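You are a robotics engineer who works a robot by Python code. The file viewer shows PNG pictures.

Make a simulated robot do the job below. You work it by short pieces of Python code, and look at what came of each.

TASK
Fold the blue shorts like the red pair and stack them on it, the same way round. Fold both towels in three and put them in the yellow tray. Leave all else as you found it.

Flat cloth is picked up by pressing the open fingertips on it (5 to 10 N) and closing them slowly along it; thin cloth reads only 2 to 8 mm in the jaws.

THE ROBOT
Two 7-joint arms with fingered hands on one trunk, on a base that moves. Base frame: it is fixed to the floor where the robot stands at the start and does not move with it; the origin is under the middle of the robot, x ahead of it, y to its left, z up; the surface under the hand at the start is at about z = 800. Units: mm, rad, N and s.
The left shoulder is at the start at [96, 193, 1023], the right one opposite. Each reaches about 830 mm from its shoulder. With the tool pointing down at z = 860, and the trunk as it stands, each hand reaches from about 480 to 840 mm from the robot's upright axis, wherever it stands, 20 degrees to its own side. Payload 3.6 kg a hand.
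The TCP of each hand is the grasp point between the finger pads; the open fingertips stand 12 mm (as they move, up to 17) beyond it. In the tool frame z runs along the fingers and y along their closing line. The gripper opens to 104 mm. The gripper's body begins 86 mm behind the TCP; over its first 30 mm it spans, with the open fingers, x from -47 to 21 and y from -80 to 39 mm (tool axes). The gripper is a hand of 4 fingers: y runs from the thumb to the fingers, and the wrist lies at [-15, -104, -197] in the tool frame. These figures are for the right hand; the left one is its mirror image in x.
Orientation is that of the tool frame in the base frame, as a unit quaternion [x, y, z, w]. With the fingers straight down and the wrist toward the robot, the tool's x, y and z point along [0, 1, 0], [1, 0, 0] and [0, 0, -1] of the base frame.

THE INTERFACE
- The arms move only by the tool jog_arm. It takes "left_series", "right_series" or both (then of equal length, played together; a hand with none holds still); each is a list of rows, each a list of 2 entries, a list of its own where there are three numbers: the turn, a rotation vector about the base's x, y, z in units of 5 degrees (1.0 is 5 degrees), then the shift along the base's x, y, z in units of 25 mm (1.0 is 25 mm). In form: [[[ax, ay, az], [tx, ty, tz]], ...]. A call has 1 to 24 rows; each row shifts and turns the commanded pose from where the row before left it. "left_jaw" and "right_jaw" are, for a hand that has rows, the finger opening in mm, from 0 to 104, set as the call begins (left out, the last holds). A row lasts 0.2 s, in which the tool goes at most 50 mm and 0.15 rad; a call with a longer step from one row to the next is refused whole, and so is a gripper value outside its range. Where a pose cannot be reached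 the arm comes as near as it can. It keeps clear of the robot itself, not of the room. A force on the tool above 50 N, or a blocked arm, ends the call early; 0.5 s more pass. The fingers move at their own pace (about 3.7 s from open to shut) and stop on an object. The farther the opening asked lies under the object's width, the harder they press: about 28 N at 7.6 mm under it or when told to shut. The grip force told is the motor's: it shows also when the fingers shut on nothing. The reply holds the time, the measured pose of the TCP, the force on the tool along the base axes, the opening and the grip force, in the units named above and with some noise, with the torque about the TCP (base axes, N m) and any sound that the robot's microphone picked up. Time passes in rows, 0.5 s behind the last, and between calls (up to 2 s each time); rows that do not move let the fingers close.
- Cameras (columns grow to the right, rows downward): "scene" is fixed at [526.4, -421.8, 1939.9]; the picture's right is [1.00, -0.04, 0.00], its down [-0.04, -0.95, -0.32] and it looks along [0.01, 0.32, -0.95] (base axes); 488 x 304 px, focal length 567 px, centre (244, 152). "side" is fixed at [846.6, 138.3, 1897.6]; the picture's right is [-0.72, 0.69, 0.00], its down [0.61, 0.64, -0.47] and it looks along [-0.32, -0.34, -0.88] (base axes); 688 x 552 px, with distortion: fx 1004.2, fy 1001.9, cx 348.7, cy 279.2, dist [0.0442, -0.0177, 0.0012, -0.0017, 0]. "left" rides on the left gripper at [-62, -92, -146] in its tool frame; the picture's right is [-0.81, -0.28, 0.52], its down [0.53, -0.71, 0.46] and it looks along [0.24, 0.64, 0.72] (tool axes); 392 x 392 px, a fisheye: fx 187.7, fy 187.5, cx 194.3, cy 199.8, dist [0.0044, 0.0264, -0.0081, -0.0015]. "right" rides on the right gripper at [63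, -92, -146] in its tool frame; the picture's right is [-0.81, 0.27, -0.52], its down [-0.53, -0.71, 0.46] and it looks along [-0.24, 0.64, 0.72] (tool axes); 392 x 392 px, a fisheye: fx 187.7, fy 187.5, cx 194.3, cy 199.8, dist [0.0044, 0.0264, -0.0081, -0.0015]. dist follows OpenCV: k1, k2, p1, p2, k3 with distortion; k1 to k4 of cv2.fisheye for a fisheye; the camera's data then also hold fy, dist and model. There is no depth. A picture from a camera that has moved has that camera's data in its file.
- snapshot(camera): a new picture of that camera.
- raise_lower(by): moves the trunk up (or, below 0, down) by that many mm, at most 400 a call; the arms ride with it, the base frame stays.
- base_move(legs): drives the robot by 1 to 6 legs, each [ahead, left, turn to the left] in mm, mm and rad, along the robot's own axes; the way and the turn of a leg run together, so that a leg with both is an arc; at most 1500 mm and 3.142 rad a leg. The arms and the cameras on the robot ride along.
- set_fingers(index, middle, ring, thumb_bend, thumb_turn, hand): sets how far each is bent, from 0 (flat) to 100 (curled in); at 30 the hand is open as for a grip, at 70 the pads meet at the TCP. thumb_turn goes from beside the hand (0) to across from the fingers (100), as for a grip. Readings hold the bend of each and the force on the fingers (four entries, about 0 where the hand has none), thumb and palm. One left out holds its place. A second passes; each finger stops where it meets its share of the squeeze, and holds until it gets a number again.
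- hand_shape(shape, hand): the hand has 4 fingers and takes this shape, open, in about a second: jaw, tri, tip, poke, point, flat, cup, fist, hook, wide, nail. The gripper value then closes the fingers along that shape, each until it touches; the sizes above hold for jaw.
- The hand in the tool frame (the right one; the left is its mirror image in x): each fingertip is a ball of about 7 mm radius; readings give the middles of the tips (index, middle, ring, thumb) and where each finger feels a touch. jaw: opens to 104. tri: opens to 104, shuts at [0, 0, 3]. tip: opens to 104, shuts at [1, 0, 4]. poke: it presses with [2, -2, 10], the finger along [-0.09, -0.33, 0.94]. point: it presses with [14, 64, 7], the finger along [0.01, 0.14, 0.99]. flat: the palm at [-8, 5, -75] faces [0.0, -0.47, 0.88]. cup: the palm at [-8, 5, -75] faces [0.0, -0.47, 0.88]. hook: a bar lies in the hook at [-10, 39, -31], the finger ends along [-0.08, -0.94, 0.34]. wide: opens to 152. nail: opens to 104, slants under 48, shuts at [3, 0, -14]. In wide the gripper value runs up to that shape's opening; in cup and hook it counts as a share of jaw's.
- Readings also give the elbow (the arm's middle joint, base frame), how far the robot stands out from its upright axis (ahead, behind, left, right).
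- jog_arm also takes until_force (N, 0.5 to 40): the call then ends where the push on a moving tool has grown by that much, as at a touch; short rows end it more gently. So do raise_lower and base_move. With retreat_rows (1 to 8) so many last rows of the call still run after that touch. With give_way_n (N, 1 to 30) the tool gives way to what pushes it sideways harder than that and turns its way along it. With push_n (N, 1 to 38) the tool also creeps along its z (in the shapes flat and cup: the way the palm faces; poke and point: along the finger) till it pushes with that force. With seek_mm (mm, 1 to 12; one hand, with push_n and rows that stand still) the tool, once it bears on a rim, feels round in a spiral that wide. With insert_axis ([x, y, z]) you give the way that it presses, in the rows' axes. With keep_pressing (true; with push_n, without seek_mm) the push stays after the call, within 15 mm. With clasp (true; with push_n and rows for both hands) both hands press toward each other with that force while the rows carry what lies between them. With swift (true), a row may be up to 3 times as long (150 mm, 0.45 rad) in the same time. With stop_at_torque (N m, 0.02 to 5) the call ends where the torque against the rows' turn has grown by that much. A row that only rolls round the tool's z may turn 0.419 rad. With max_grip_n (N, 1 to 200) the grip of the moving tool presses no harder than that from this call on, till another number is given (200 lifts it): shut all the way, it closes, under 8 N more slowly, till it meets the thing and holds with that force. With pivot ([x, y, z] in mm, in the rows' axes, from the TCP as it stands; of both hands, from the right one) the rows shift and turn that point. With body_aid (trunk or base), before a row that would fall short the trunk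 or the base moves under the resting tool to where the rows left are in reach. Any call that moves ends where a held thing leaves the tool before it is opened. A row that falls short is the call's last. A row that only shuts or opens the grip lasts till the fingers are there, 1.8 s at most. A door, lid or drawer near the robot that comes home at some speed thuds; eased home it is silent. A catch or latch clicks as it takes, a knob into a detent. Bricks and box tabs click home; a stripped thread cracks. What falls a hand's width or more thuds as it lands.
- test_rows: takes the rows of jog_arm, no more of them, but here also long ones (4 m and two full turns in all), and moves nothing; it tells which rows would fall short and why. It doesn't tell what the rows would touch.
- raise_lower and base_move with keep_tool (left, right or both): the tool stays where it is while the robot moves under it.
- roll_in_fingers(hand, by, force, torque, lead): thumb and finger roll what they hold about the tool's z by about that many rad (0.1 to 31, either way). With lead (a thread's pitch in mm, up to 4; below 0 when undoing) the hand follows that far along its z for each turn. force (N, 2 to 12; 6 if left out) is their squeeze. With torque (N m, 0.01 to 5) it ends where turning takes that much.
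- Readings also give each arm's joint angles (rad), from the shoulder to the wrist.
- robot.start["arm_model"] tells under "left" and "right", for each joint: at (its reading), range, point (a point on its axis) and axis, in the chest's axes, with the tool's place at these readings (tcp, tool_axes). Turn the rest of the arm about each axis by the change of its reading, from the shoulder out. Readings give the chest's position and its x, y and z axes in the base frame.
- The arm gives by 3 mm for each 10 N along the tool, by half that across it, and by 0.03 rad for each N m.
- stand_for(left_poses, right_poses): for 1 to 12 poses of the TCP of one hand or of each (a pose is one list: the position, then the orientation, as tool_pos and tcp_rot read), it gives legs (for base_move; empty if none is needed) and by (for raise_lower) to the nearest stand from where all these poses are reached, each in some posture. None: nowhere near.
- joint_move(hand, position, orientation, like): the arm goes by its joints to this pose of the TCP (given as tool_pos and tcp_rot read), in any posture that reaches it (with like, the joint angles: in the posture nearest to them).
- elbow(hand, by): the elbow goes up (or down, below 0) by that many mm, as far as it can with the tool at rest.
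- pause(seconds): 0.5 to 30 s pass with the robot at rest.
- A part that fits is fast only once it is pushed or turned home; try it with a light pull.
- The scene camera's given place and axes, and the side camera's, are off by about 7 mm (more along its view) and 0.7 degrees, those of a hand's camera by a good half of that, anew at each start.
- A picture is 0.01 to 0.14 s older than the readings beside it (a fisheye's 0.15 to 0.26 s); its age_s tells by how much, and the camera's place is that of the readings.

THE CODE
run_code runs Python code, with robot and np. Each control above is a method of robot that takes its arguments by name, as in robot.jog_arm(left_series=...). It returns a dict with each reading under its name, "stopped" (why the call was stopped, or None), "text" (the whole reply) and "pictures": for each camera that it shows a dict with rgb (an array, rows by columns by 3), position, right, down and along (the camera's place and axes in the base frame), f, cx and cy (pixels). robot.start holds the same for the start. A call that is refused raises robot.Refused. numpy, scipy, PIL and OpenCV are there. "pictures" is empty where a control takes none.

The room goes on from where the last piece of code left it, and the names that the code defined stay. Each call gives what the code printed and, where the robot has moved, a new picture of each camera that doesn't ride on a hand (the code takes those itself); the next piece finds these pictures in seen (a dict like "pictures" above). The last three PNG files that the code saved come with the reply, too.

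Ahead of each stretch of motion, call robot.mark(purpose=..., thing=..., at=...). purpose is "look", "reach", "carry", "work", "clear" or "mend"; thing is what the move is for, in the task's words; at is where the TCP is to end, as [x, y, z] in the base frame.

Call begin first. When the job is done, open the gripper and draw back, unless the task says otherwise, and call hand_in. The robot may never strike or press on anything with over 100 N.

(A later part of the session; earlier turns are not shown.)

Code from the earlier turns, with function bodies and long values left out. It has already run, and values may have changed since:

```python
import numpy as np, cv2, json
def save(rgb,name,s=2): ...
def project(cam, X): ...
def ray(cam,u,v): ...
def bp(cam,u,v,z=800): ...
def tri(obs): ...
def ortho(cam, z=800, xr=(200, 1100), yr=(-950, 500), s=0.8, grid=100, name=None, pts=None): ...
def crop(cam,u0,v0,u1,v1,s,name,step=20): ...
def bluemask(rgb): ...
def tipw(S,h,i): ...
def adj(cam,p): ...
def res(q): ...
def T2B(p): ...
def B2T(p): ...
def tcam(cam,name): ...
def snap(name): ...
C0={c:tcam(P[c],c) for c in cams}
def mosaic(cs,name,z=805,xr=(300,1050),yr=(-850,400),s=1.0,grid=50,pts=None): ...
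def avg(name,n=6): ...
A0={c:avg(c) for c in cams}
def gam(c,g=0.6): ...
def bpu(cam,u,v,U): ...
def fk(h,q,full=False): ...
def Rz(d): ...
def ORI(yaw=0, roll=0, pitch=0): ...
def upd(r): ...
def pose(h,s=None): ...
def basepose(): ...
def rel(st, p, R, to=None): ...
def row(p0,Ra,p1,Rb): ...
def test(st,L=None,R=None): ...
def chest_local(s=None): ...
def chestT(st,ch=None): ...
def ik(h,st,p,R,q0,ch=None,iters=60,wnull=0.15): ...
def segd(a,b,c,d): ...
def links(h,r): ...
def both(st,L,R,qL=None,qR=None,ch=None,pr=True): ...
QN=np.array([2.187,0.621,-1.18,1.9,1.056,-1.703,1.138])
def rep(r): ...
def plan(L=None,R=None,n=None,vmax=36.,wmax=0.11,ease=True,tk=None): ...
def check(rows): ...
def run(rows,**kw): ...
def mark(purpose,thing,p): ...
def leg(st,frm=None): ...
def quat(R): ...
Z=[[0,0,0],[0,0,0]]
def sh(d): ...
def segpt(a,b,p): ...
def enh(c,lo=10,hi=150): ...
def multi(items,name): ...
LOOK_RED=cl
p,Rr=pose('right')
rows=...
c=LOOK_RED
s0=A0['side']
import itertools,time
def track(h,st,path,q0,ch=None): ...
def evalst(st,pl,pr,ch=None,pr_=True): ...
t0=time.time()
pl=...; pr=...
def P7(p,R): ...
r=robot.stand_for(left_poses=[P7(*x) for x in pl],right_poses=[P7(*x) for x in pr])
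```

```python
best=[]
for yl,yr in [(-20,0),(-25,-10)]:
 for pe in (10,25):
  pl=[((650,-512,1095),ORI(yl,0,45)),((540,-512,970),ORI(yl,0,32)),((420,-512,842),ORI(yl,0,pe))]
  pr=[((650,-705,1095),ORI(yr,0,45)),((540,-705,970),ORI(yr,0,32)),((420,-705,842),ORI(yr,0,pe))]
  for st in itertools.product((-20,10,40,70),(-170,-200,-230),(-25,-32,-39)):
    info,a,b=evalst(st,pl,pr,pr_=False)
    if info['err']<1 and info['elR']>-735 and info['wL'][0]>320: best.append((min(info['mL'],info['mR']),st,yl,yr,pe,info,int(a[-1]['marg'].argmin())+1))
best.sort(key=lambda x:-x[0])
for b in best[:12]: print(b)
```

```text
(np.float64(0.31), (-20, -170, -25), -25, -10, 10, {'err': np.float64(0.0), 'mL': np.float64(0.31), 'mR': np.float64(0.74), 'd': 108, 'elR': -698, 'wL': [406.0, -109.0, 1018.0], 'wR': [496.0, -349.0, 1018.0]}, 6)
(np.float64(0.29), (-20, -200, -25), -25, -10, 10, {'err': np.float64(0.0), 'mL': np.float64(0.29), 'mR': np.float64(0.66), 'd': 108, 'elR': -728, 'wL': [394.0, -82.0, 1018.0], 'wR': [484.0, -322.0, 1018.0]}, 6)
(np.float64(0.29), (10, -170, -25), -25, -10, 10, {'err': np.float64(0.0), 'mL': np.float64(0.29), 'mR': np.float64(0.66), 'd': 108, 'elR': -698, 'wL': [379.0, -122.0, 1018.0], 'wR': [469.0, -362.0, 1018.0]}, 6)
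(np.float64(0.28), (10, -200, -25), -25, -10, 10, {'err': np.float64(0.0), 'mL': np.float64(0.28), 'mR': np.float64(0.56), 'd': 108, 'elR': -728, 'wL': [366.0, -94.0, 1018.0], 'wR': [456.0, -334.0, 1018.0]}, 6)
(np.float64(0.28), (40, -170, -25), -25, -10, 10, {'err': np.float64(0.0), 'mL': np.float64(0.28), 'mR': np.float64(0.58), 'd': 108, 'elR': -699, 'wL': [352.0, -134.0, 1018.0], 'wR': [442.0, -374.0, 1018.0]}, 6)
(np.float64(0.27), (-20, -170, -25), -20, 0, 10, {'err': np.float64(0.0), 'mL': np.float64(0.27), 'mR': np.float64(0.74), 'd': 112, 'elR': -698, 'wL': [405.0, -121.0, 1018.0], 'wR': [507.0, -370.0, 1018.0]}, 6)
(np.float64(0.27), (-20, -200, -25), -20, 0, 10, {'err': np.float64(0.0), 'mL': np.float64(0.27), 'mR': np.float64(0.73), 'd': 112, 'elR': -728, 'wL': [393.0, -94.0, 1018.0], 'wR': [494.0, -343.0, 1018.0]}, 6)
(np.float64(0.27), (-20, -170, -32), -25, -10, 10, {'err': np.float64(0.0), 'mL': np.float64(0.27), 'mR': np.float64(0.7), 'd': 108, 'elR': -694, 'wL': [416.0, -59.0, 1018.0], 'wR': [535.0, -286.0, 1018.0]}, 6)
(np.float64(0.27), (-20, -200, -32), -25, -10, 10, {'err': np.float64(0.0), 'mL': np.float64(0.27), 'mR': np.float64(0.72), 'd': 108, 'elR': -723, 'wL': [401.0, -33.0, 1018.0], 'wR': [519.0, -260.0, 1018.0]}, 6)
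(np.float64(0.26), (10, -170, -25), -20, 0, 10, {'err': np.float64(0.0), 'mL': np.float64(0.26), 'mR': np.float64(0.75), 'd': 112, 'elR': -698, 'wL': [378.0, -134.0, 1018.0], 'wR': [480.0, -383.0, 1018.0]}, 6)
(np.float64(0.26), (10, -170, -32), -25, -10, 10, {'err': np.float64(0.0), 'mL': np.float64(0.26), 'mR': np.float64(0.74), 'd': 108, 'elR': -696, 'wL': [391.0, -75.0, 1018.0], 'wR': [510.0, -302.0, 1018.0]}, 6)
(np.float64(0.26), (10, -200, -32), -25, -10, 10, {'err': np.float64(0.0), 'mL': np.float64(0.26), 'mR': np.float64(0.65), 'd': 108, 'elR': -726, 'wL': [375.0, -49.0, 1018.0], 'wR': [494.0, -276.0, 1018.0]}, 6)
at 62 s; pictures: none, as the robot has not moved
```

```python
best=[]
for yl,yr in [(-20,0),(-15,5)]:
  pl=[((703,-98,815),ORI(yl)),((690,-110,1000),ORI(yl,0,25)),((660,-300,1110),ORI(yl,0,40)),((650,-512,1095),ORI(yl,0,45)),((540,-512,970),ORI(yl,0,32)),((420,-512,842),ORI(yl,0,15))]
  pr=[((696,-293,815),ORI(yr)),((683,-305,1000),ORI(yr,0,25)),((660,-495,1110),ORI(yr,0,40)),((650,-707,1095),ORI(yr,0,45)),((540,-707,970),ORI(yr,0,32)),((420,-707,842),ORI(yr,0,15))]
  for st in itertools.product((0,20,40,60),(-160,-180,-200),(-10,-15,-20,-25)):
    info,a,b=evalst(st,pl,pr,pr_=False)
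    if info['err']<1 and info['elR']>-735 and info['wL'][0]>315: best.append((min(info['mL'],info['mR']),st,yl,yr,info,int(a[-1]['marg'].argmin())+1))
best.sort(key=lambda x:-x[0])
for b in best[:8]: print(b)
_,ST3,yl,yr,_,_=best[0]
pl=[((703,-98,900),ORI(yl)),((703,-98,815),ORI(yl)),((690,-110,1000),ORI(yl,0,25)),((660,-300,1110),ORI(yl,0,40)),((650,-512,1095),ORI(yl,0,45)),((540,-512,970),ORI(yl,0,32)),((420,-512,842),ORI(yl,0,15))]
pr=[((696,-293,900),ORI(yr)),((696,-293,815),ORI(yr)),((683,-305,1000),ORI(yr,0,25)),((660,-495,1110),ORI(yr,0,40)),((650,-707,1095),ORI(yr,0,45)),((540,-707,970),ORI(yr,0,32)),((420,-707,842),ORI(yr,0,15))]
print(test(ST3,pl,pr))
for h in ('left','right'): print(h, rel(basepose(),*pose(h),to=ST3)[0])
print(leg(ST3))
```

```text
(np.float64(0.24), (0, -160, -20), -20, 0, {'err': np.float64(0.0), 'mL': np.float64(0.24), 'mR': np.float64(0.33), 'd': 106, 'elR': -686, 'wL': [363.0, -172.0, 1005.0], 'wR': [444.0, -436.0, 1005.0]}, 6)
(np.float64(0.24), (0, -200, -15), -20, 0, {'err': np.float64(0.0), 'mL': np.float64(0.24), 'mR': np.float64(0.4), 'd': 106, 'elR': -725, 'wL': [336.0, -164.0, 1005.0], 'wR': [394.0, -435.0, 1005.0]}, 6)
(np.float64(0.23), (20, -200, -15), -20, 0, {'err': np.float64(0.0), 'mL': np.float64(0.23), 'mR': np.float64(0.47), 'd': 106, 'elR': -726, 'wL': [317.0, -170.0, 1005.0], 'wR': [375.0, -440.0, 1005.0]}, 2)
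(np.float64(0.22), (0, -180, -20), -20, 0, {'err': np.float64(0.0), 'mL': np.float64(0.22), 'mR': np.float64(0.28), 'd': 106, 'elR': -706, 'wL': [356.0, -153.0, 1005.0], 'wR': [437.0, -418.0, 1005.0]}, 6)
(np.float64(0.22), (20, -160, -20), -20, 0, {'err': np.float64(0.0), 'mL': np.float64(0.22), 'mR': np.float64(0.41), 'd': 106, 'elR': -687, 'wL': [344.0, -179.0, 1005.0], 'wR': [425.0, -443.0, 1005.0]}, 2)
(np.float64(0.22), (40, -180, -20), -20, 0, {'err': np.float64(0.0), 'mL': np.float64(0.22), 'mR': np.float64(0.43), 'd': 106, 'elR': -709, 'wL': [319.0, -167.0, 1005.0], 'wR': [400.0, -431.0, 1005.0]}, 6)
(np.float64(0.22), (0, -200, -15), -15, 5, {'err': np.float64(0.0), 'mL': np.float64(0.22), 'mR': np.float64(0.42), 'd': 104, 'elR': -725, 'wL': [335.0, -178.0, 1005.0], 'wR': [399.0, -447.0, 1005.0]}, 2)
(np.float64(0.21), (0, -200, -20), -20, 0, {'err': np.float64(0.0), 'mL': np.float64(0.21), 'mR': np.float64(0.23), 'd': 106, 'elR': -726, 'wL': [349.0, -134.0, 1005.0], 'wR': [430.0, -399.0, 1005.0]}, 6)
every row is in reach
left fingertips at the last pose, as now bent (base frame): [[543.0, -415.0, 840.0], [537.0, -399.0, 840.0], [531.0, -384.0, 844.0], [523.0, -416.0, 836.0]]
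right fingertips at the last pose, as now bent (base frame): [[677.0, -536.0, 846.0], [688.0, -549.0, 846.0], [699.0, -561.0, 850.0], [633.0, -581.0, 830.0]]
left [ 259.65515705 -461.64992859  890.6       ]
right [ 574.58652788 -631.75872221  900.7       ]
[-46.89595071609217, 262.2665616400443, -0.9144866776461626]
at 62 s; pictures: scene, side
```

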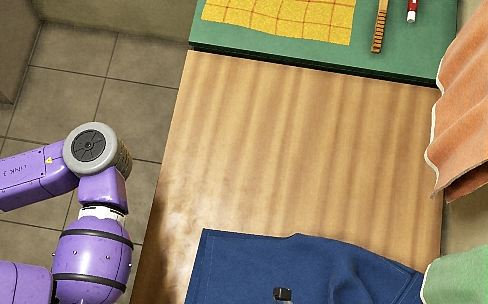

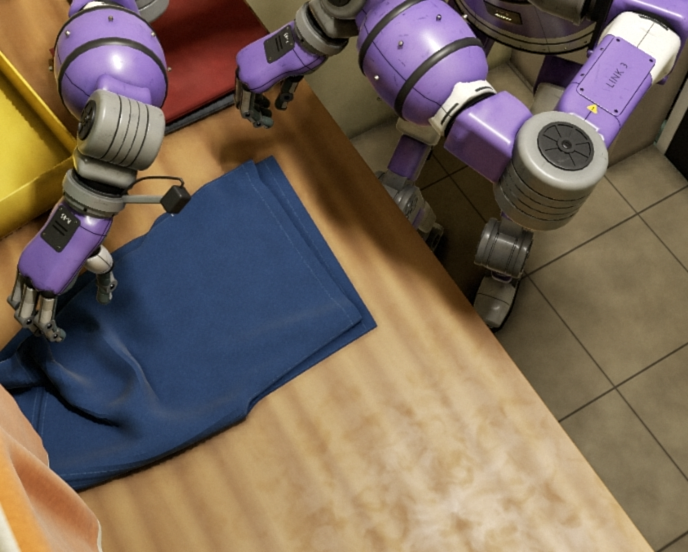

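```python
ST3=(10,-185,-17)
rows=plan(L=[((600,-230,925),ORI(-18)),((700,-112,890),ORI(-15,0,8))],R=[((750,-270,905),ORI(8)),((696,-296,890),ORI(0))],n=13)
if check(rows):
    mark('reach','blue shorts',(705,-112,818))
    run(rows,left_jaw=60,right_jaw=60)
    for f in (0,.25,.5,.75,1):
        b=basepose(); st=b+(np.array(ST3)-b)*f; a,c,d=both(st,pose('left'),pose('right'),pr=False); print(st.round(),round(a['err']),a['marg'].min().round(2),round(c['err']),c['marg'].min().round(2),c['el'].round(),round(d))
```

```text
rows 13 ok
t 65.3 stopped None base [  72.4 -406.9   32.4]
 l p [ 700.1 -111.8  889.7] ypr(-15,0,8) F [ 0.1  0.1 -0.2] gap 58.8 grip 0.0 ff [0.0, 0.0, 0.1, 0.1, 0.1, 0.0] el [ 300.   -2. 1016.] q [ 2.17  0.18 -1.3   1.09  1.36 -1.    0.07]
 r p [ 696.3 -295.4  889.6] ypr(0,0,0) F [ 0.  -0.1  0. ] gap 57.8 grip 0.0 ff [0.0, 0.0, 0.0, 0.0, 0.0, 0.0] el [ 564. -588. 1005.] q [ 2.09  0.87 -1.2   1.9   0.92 -1.8   1.4 ]
[  72. -407.   32.] 0 0.58 0 0.35 [ 561. -597. 1051.] 95
[  57. -351.   20.] 0 0.83 0 0.43 [ 515. -588. 1045.] 95
[  41. -296.    8.] 0 0.85 0 0.51 [ 464. -566. 1035.] 95
[  26. -240.   -5.] 0 0.82 0 0.6 [ 409. -528. 1026.] 95
[  10. -185.  -17.] 0 0.73 0 0.4 [ 353. -465. 1028.] 95
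at 65 s; pictures: scene, side
```

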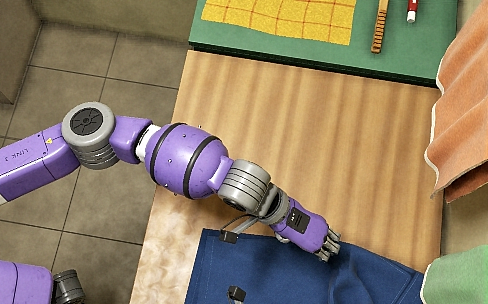

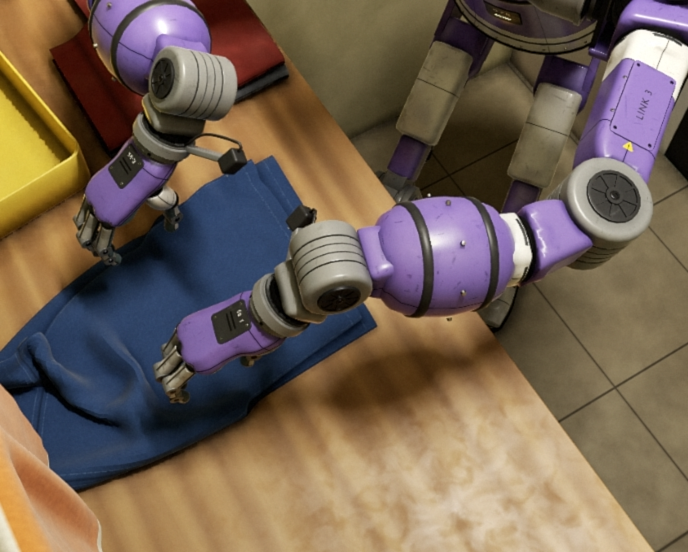

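```python
cs=snap('side')
print([bp(cs,*p,0).round() for p in [(610,167),(655,143),(688,190),(512,61)]])
pts=[bp(cs,*p,0) for p in [(610,167),(688,190)]]
if max(p[0] for p in pts)<-340:
    r=robot.base_move(legs=[leg(ST3)],keep_tool='both'); rep(r)
    cl=avg('left',3); cr=avg('right',3)
    mosaic([gam(cl)],'a.png',z=808,xr=(450,1020),yr=(-450,0),s=1.6)
    mosaic([gam(cr)],'b.png',z=808,xr=(450,1020),yr=(-450,0),s=1.6)
    save(gam(cl)['rgb'],'c.png',2.5)
```

```text
[array([-379., -454.,    0.]), array([-508., -453.,    0.]), array([-490., -316.,    0.]), array([-366., -817.,    0.])]
t 72.9 stopped None base [  17.  -191.7  -17.1]
 l p [ 701.  -118.6  889.9] ypr(-15,-0,8) F [-0.1  0.1 -0.8] gap 58.8 grip 0.0 ff [0.0, 0.0, 0.0, 0.0, 0.0, 0.0] el [ 409.  160. 1016.] q [ 2.14  1.06 -1.32  1.79  1.02 -1.2   0.83]
 r p [ 695.7 -302.2  889.1] ypr(-0,-0,-0) F [0.  0.  0.2] gap 57.8 grip 0.0 ff [0.0, 0.1, 0.1, 0.0, 0.0, 0.0] el [ 354. -468. 1022.] q [ 2.18  0.   -1.26  1.    0.97 -1.31  0.68]
at 73 s; pictures: scene, side, a.png, b.png, c.png
```

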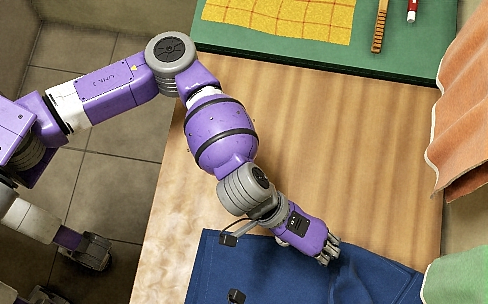

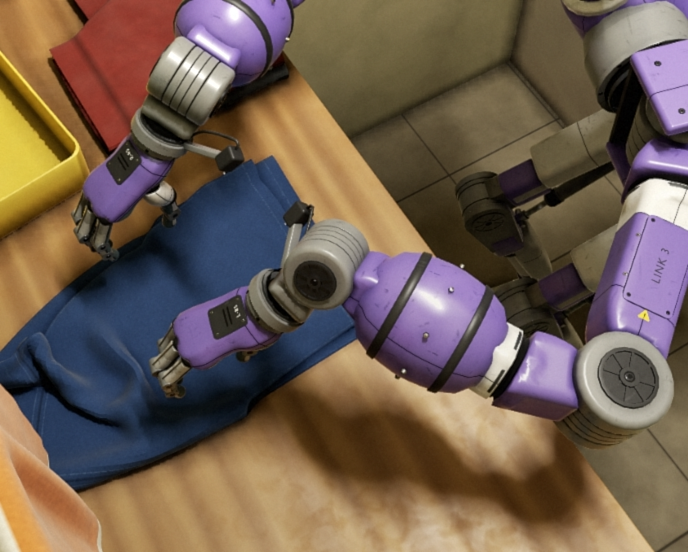

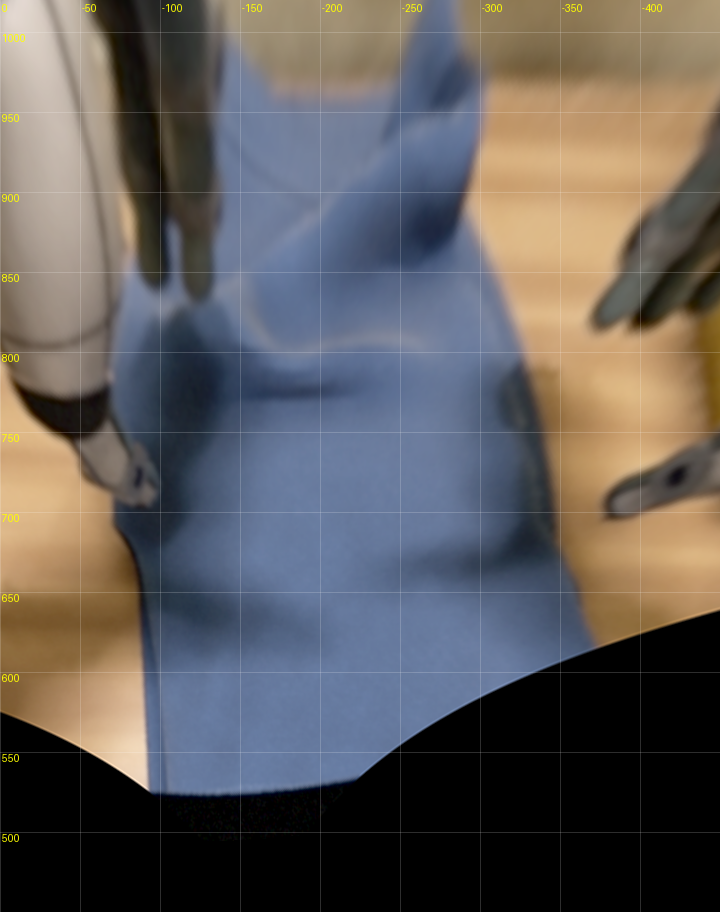

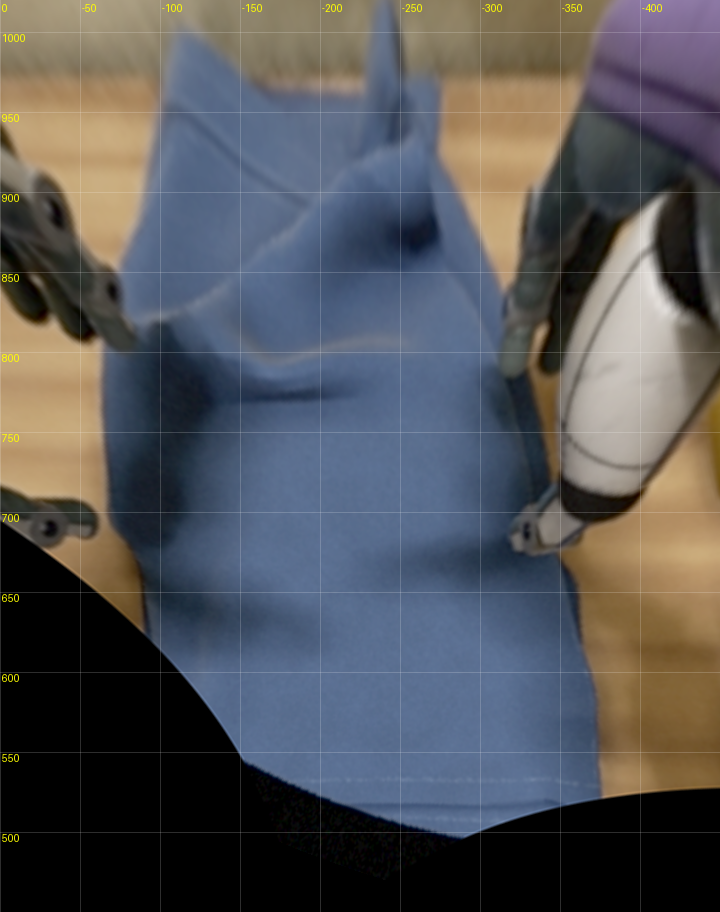

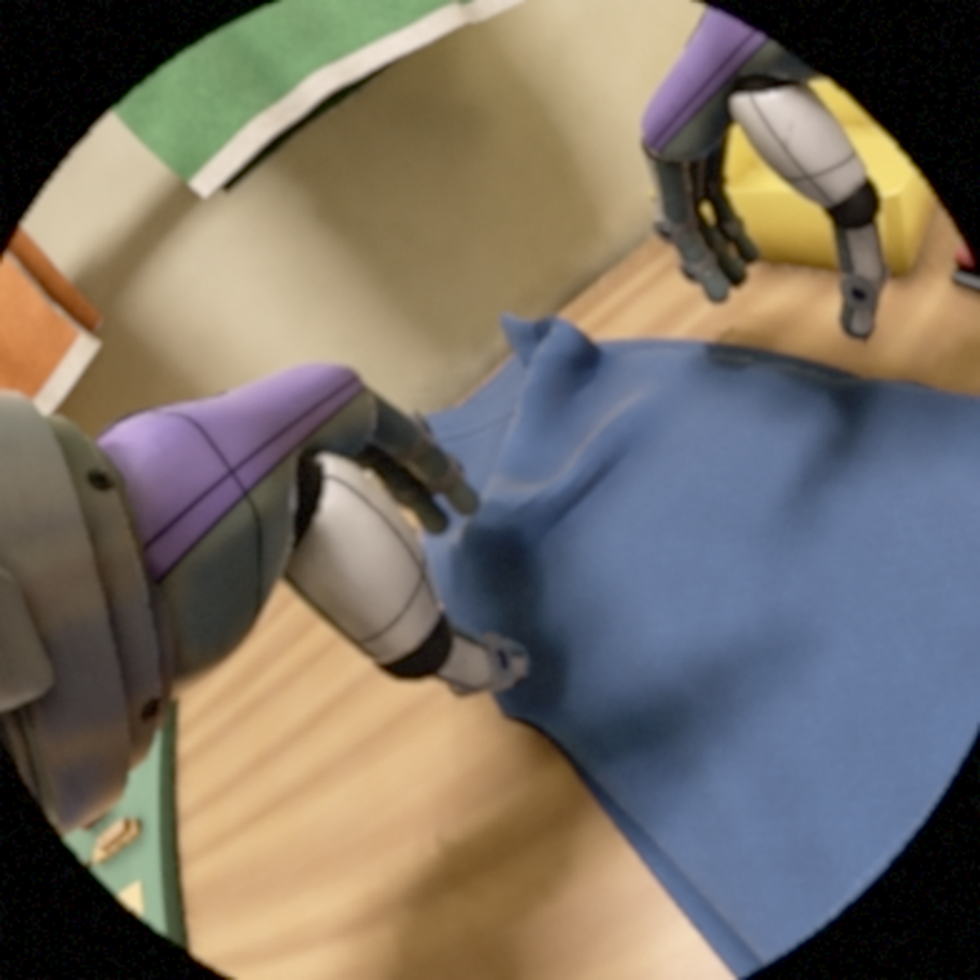

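```python
rows=plan(L=[((705,-110,826),ORI(-8))],R=[((697,-294,826),ORI(0))],n=5)
def pinch(dl=None,dr=None,gap=60,push=7,down=6):
    kw={}
    rs=[sh((0,0,-down*.6)),sh((0,0,-down*.4))]+[Z]*4
    if dl is not None: kw['left_series']=rs
    if dr is not None: kw['right_series']=rs
    rep(robot.jog_arm(push_n=push,**kw))
    n=int(round(gap/5.6))-1; kw={}
    if dl is not None: kw.update(left_series=[sh(np.array(dl)/n)]*n+[Z]*3,left_jaw=0)
    if dr is not None: kw.update(right_series=[sh(np.array(dr)/n)]*n+[Z]*3,right_jaw=0)
    return rep(robot.jog_arm(push_n=push,**kw))
if check(rows):
    run(rows)
    pinch((-26,0,0),(-26,0,0),gap=60,push=8,down=7)
    cl=snap('left'); cr=snap('right')
    save(gam(cl)['rgb'],'a.png',2.5); save(gam(cr)['rgb'],'b.png',2.5)
```

```text
rows 5 ok
t 74.4 stopped None base [  17.  -191.7  -17.2]
 l p [ 705.1 -109.6  825.8] ypr(-8,0,0) F [ 0.  -0.1  0. ] gap 58.8 grip 0.0 ff [0.0, 0.0, 0.1, 0.0, 0.0, 0.1] el [421. 142. 997.] q [ 2.05  0.99 -1.35  1.68  0.99 -1.25  0.91]
 r p [ 696.9 -293.7  826.1] ypr(-0,-0,-0) F [0.1 0.  0.2] gap 57.8 grip 0.1 ff [0.0, 0.1, 0.0, 0.0, 0.1, 0.0] el [ 352. -464.  987.] q [ 2.07 -0.01 -1.3   1.01  0.89 -1.23  0.72]
t 76.1 stopped None base [  17.  -191.7  -17.2]
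 l p [ 705.  -109.9  814.4] ypr(-8,0,1) F [0.7 0.2 8.2] gap 61.3 grip 0.0 ff [0.0, 0.0, 0.0, 0.0, 0.1, 0.0] el [420. 142. 992.] q [ 2.03  0.99 -1.35  1.68  0.96 -1.23  0.92]
 r p [ 696.8 -293.8  815.3] ypr(-0,-0,0) F [-0.8  0.2  8.6] gap 59.6 grip 0.1 ff [0.0, 0.0, 0.0, 0.1, 0.0, 0.0] el [ 351. -464.  980.] q [ 2.05 -0.01 -1.3   1.01  0.87 -1.21  0.73]
t 79.2 stopped None base [  16.8 -191.7  -17.2]
 l p [ 679.1 -108.9  814.9] ypr(-8,0,0) F [0.2 0.4 6.8] gap 2.7 grip 27.9 ff [0.0, 0.0, 0.1, 0.0, 0.1, 0.0] el [410. 156. 992.] q [ 2.01  1.04 -1.34  1.8   0.95 -1.26  0.98]
 r p [ 670.9 -292.2  816.6] ypr(-0,-0,0) F [-1.6  0.9  8.8] gap 0.0 grip 28.5 ff [0.0, 0.0, 0.1, 0.0, 0.1, 0.1] el [ 344. -489.  972.] q [ 2.03  0.07 -1.3   1.2   0.84 -1.28  0.82]
at 79 s; pictures: scene, side, a.png, b.png
```

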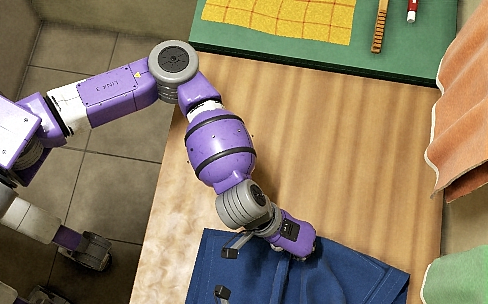

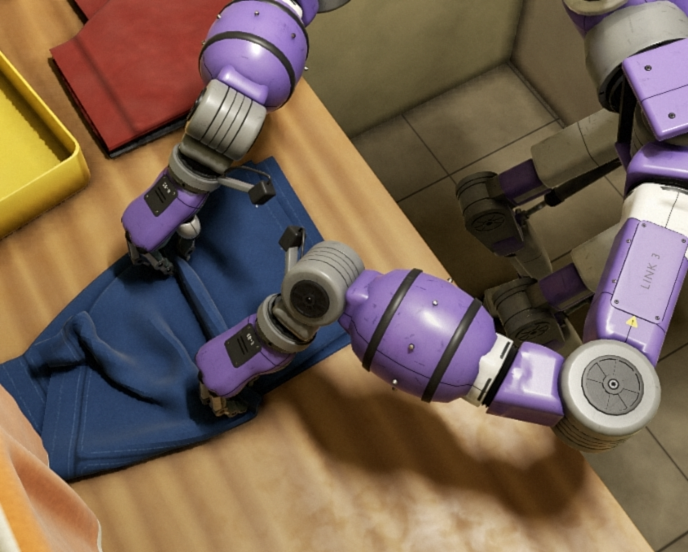

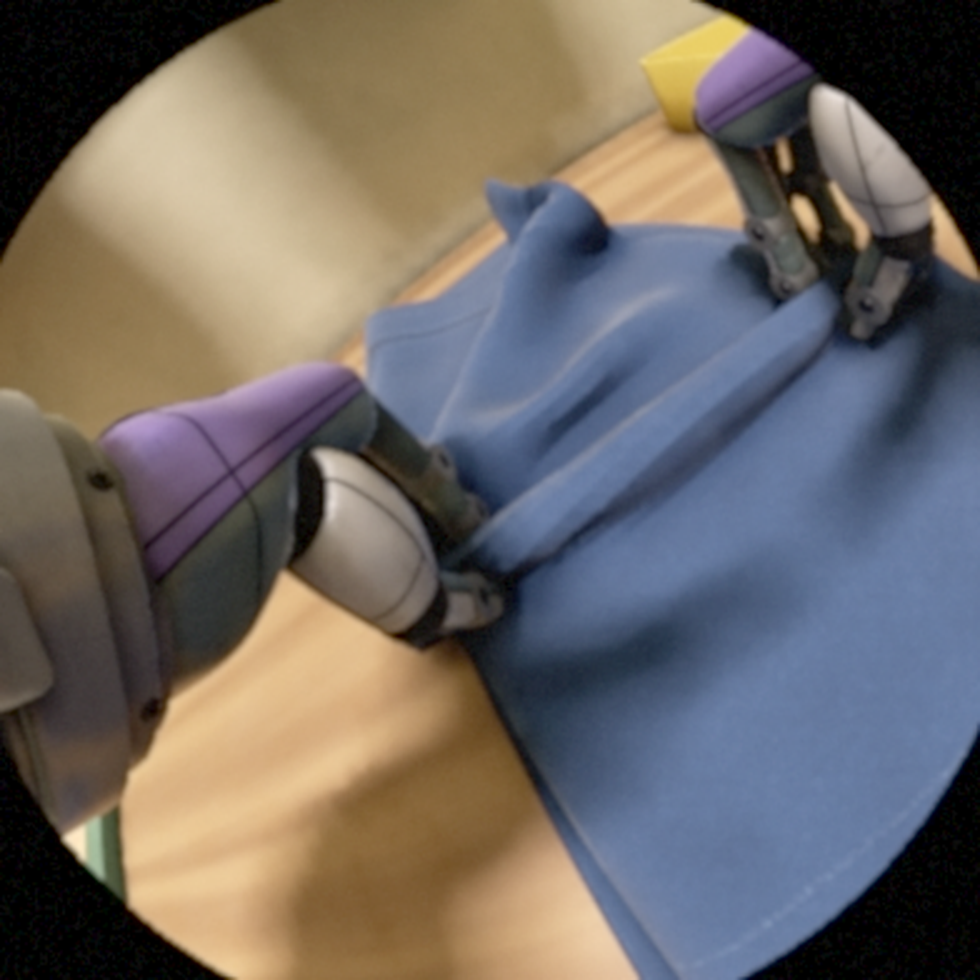

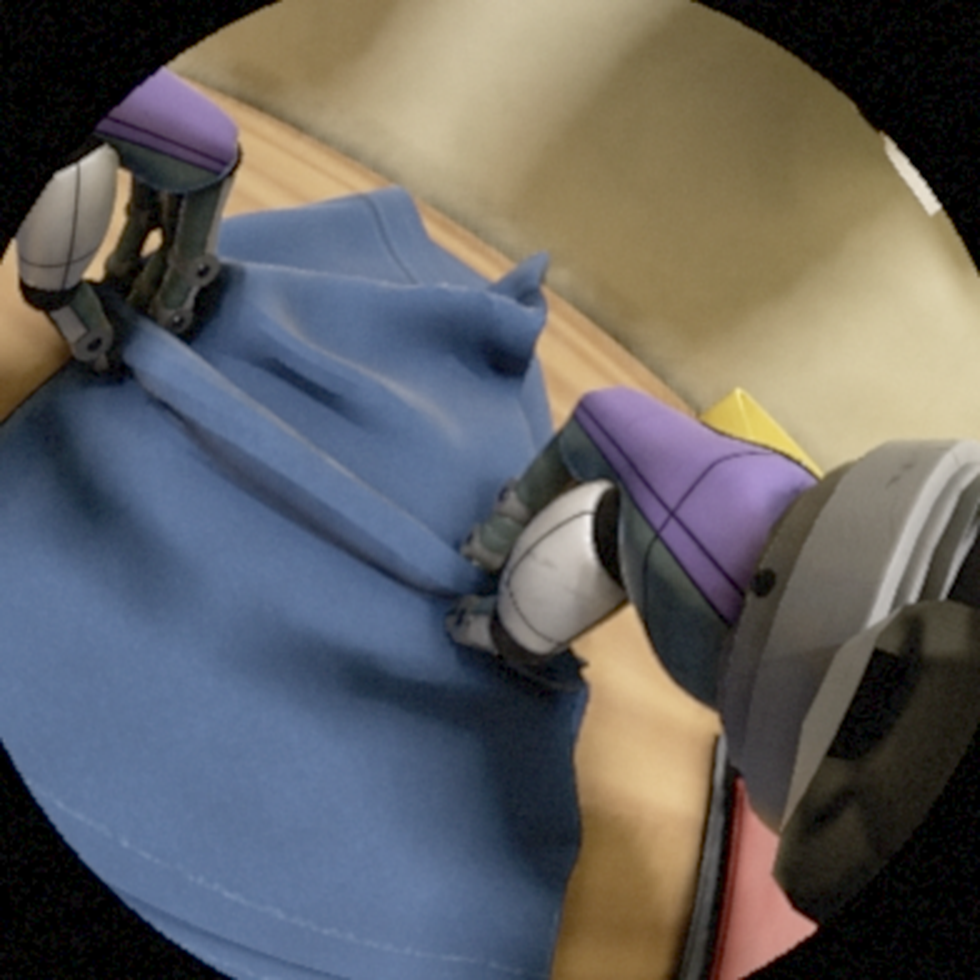

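```python
mark('carry','blue shorts',(420,-526,842))
rows=plan(L=[((676,-109,880),ORI(-8,0,3)),((668,-109,970),ORI(-8,0,12))],R=[((670,-292,881),ORI(0,0,3)),((664,-292,971),ORI(0,0,12))],n=10)
if check(rows):
    run(rows)
    cl=snap('left'); cr=snap('right')
    save(gam(cl)['rgb'],'a.png',2.5); save(gam(cr)['rgb'],'b.png',2.5)
```

```text
rows 10 ok
t 81.6 stopped None base [  17.  -191.7  -17.2]
 l p [ 668.1 -110.   965.6] ypr(-8,-0,11) F [-0.2 -0.6 -1.2] gap 1.7 grip 28.5 ff [0.0, 0.0, 0.0, 0.1, 0.0, 0.1] el [ 405.  165. 1035.] q [ 2.23  1.08 -1.21  1.94  1.01 -1.45  0.97]
 r p [ 664.9 -293.4  965.9] ypr(0,0,12) F [ 0.6  0.5 -0.9] gap 0.0 grip 28.6 ff [0.0, 0.0, 0.0, 0.1, 0.0, 0.0] el [ 341. -509. 1034.] q [ 2.22  0.13 -1.19  1.39  0.84 -1.4   0.87]
at 82 s; pictures: scene, side, a.png, b.png
```

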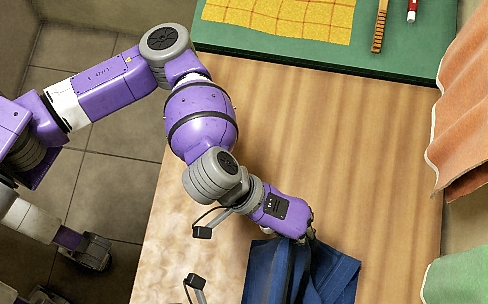

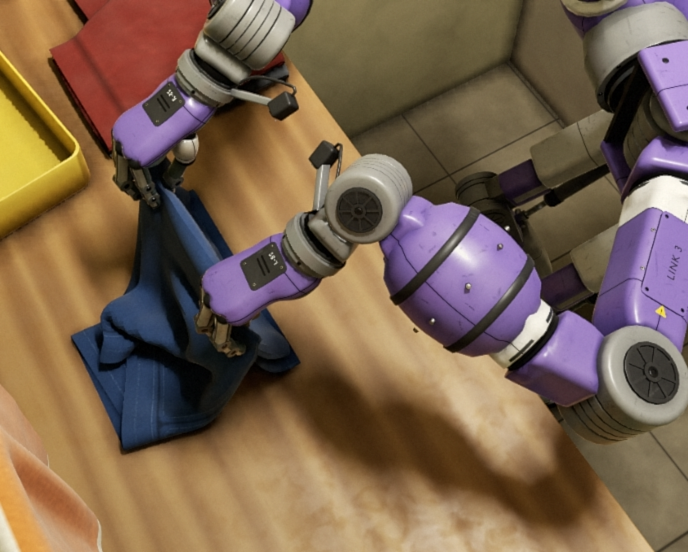

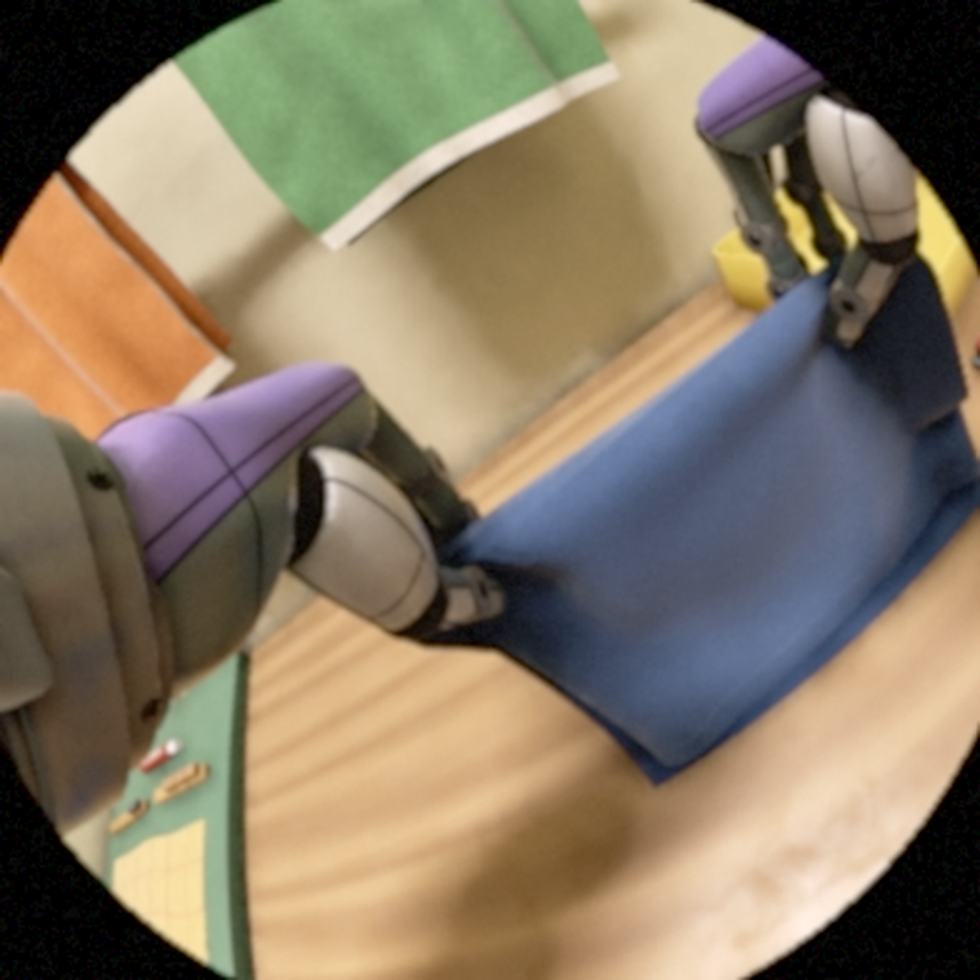

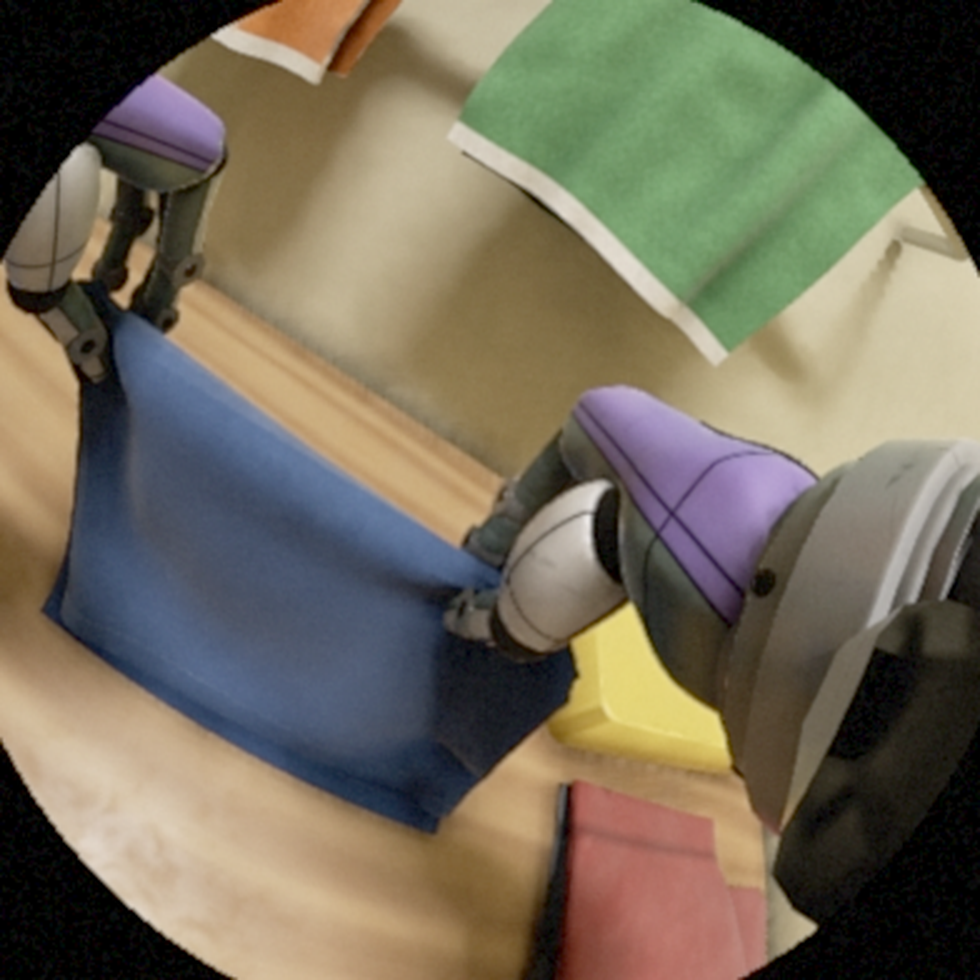

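```python
rows=plan(L=[((655,-112,1115),ORI(-10,0,28))],R=[((655,-295,1115),ORI(0,0,28))],n=7)
if check(rows):
    run(rows)
    cl=snap('left'); cr=snap('right'); cs=avg('side',3)
    save(gam(cl)['rgb'],'a.png',2.5); save(gam(cr)['rgb'],'b.png',2.5)
    crop(enh(cs,0,170),60,100,340,420,3.5,'c.png',20)
```

```text
rows 7 ok
t 85.5 stopped None base [  17.  -191.7  -17.2]
 l p [ 655.6 -111.6 1114.4] ypr(-10,0,28) F [-0.4  0.2 -2.3] gap 1.5 grip 27.3 ff [0.1, 0.0, 0.0, 0.0, 0.0, 0.1] el [ 402.  162. 1076.] q [ 2.44  1.05 -1.09  1.96  0.98 -1.51  0.9 ]
 r p [ 654.8 -294.3 1115.4] ypr(-0,-0,28) F [ 0.8 -0.2 -1. ] gap 0.0 grip 27.6 ff [0.0, 0.0, 0.0, 0.0, 0.0, 0.0] el [ 329. -515. 1096.] q [ 2.41  0.16 -1.1   1.47  0.78 -1.42  0.9 ]
at 86 s; pictures: scene, side, a.png, b.png, c.png
```

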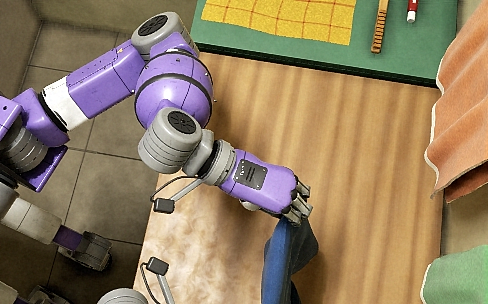

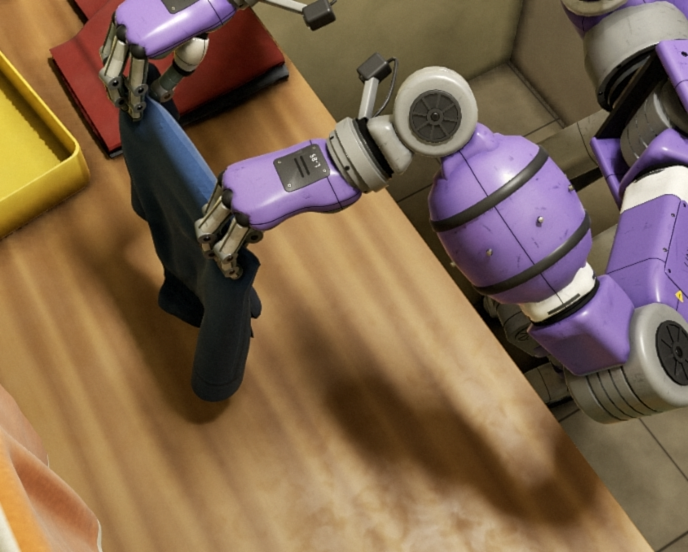

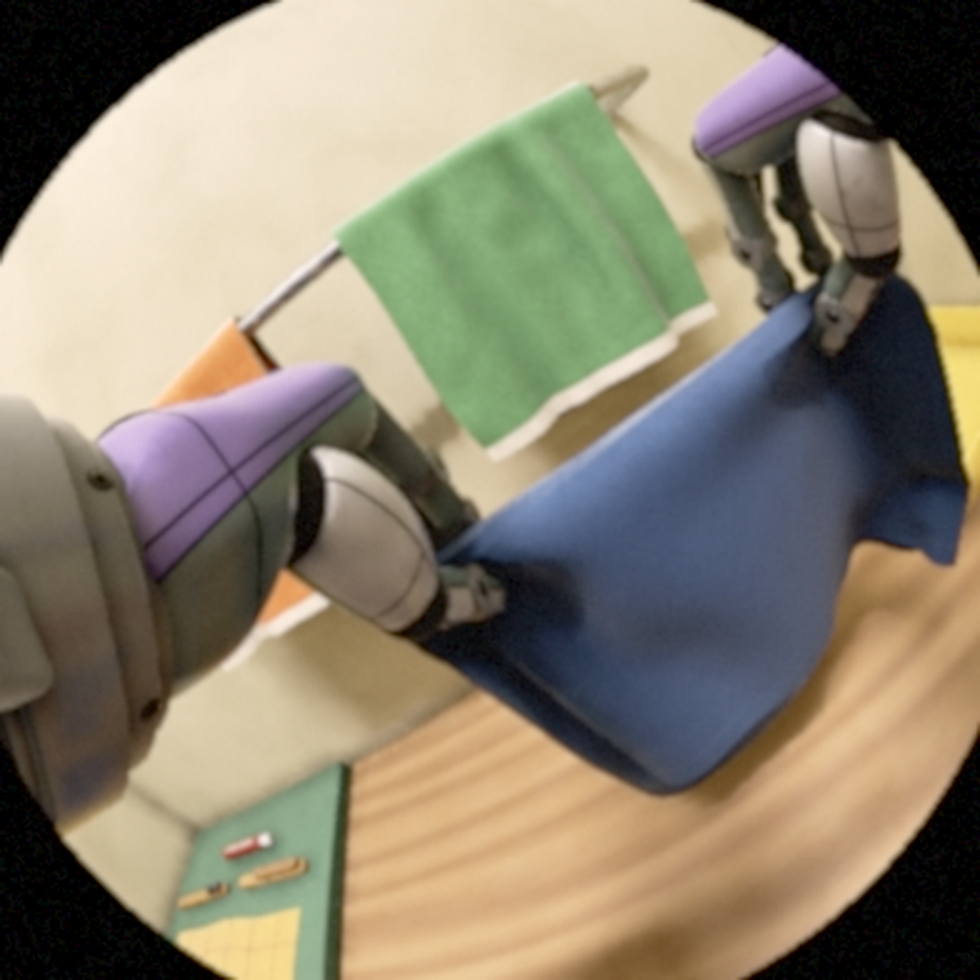

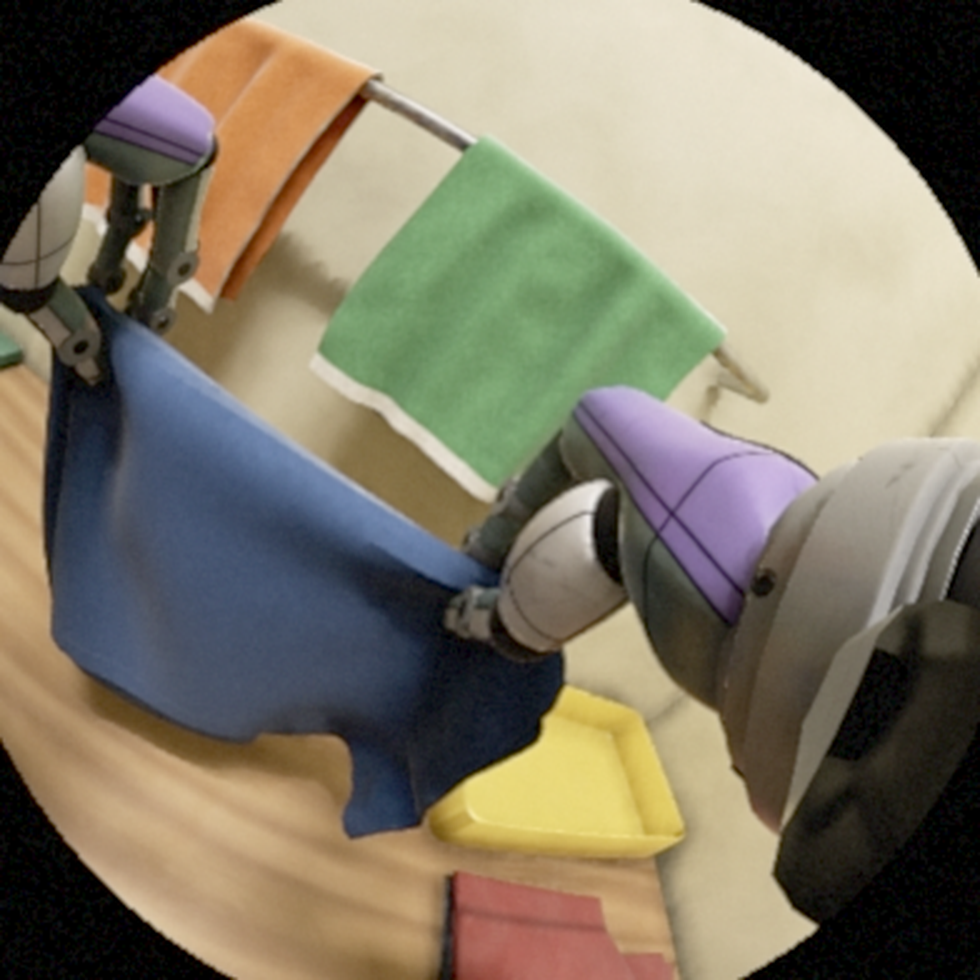

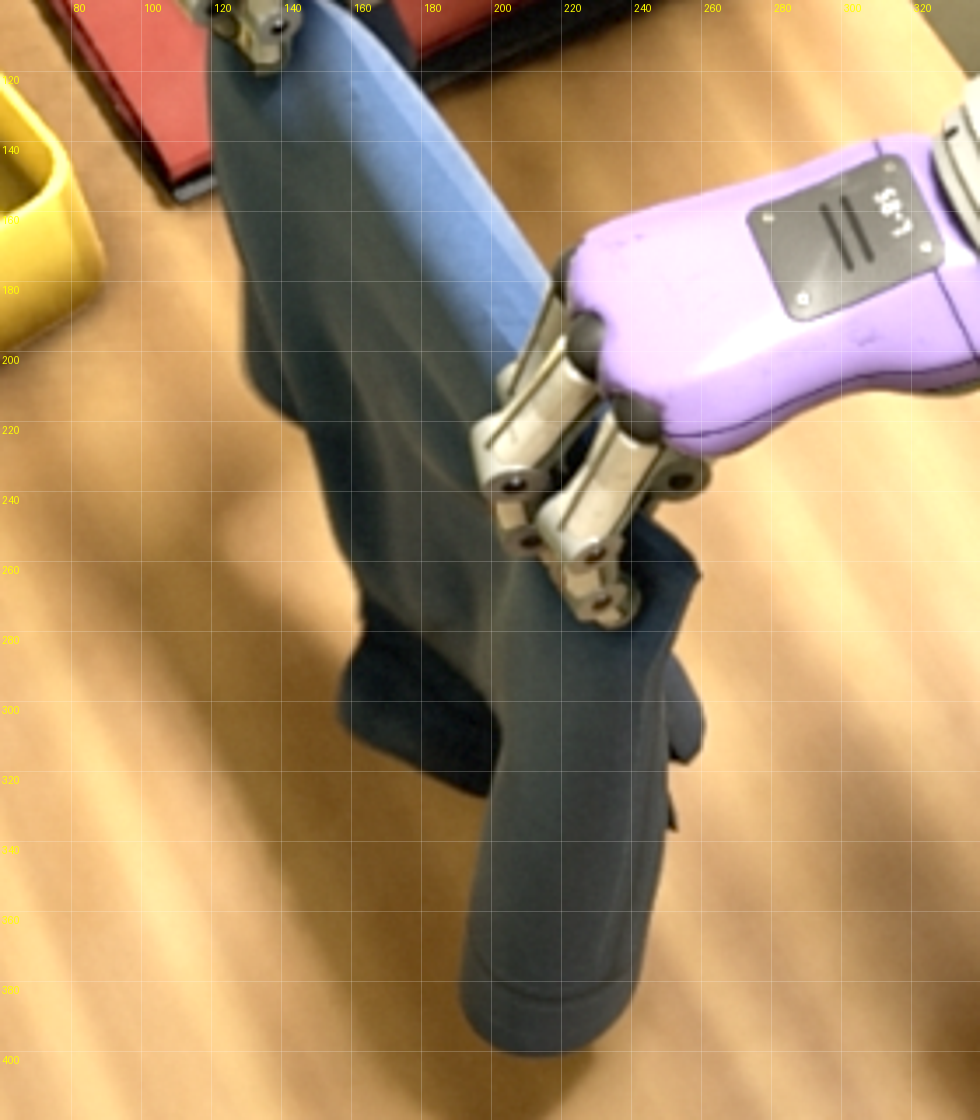

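```python
RAIL2=(cl,cr)
for v0 in (-75,-95):
    d=ray(cs,214,401); print(v0,(cs['position']+d*(v0-cs['position'][1])/d[1]).round())
print('hem right',tri([(cl,380,225),(cr,140,334)]),'hem left',tri([(cl,266,317),(cr,22,255)]))
rows=plan(L=[((660,-280,1128),ORI(-14,0,35)),((672,-450,1130),ORI(-17,0,42))],R=[((660,-463,1128),ORI(-2,0,35)),((672,-633,1130),ORI(-3,0,42))],n=14)
if check(rows):
    run(rows)
    cl=snap('left'); cr=snap('right')
    save(gam(cl)['rgb'],'a.png',2.5); save(gam(cr)['rgb'],'b.png',2.5)
```

```text
-75 [717. -75. 885.]
-95 [713. -95. 833.]
hem right (array([ 614.4, -321.6,  953.6]), array([0.2, 0.2])) hem left (array([ 653.3, -106.4,  905.1]), array([1.6, 1.6]))
rows 14 ok
t 90.7 stopped None base [  17.  -191.7  -17.1]
 l p [ 671.6 -449.9 1130.8] ypr(-17,-0,42) F [-0.4  0.1 -3.3] gap 1.1 grip 27.2 ff [0.0, 0.0, 0.0, 0.0, 0.0, 0.0] el [ 454. -102. 1112.] q [ 2.48  0.16 -1.33  1.39  0.49 -1.38  1.2 ]
 r p [ 671.7 -633.2 1129.9] ypr(-3,1,42) F [ 0.8 -0.1 -0.7] gap 0.0 grip 28.0 ff [0.1, 0.0, 0.0, 0.1, 0.1, 0.0] el [ 225. -659. 1042.] q [ 2.22  0.74 -0.93  1.31  1.05 -0.85  0.28]
at 91 s; pictures: scene, side, a.png, b.png
```

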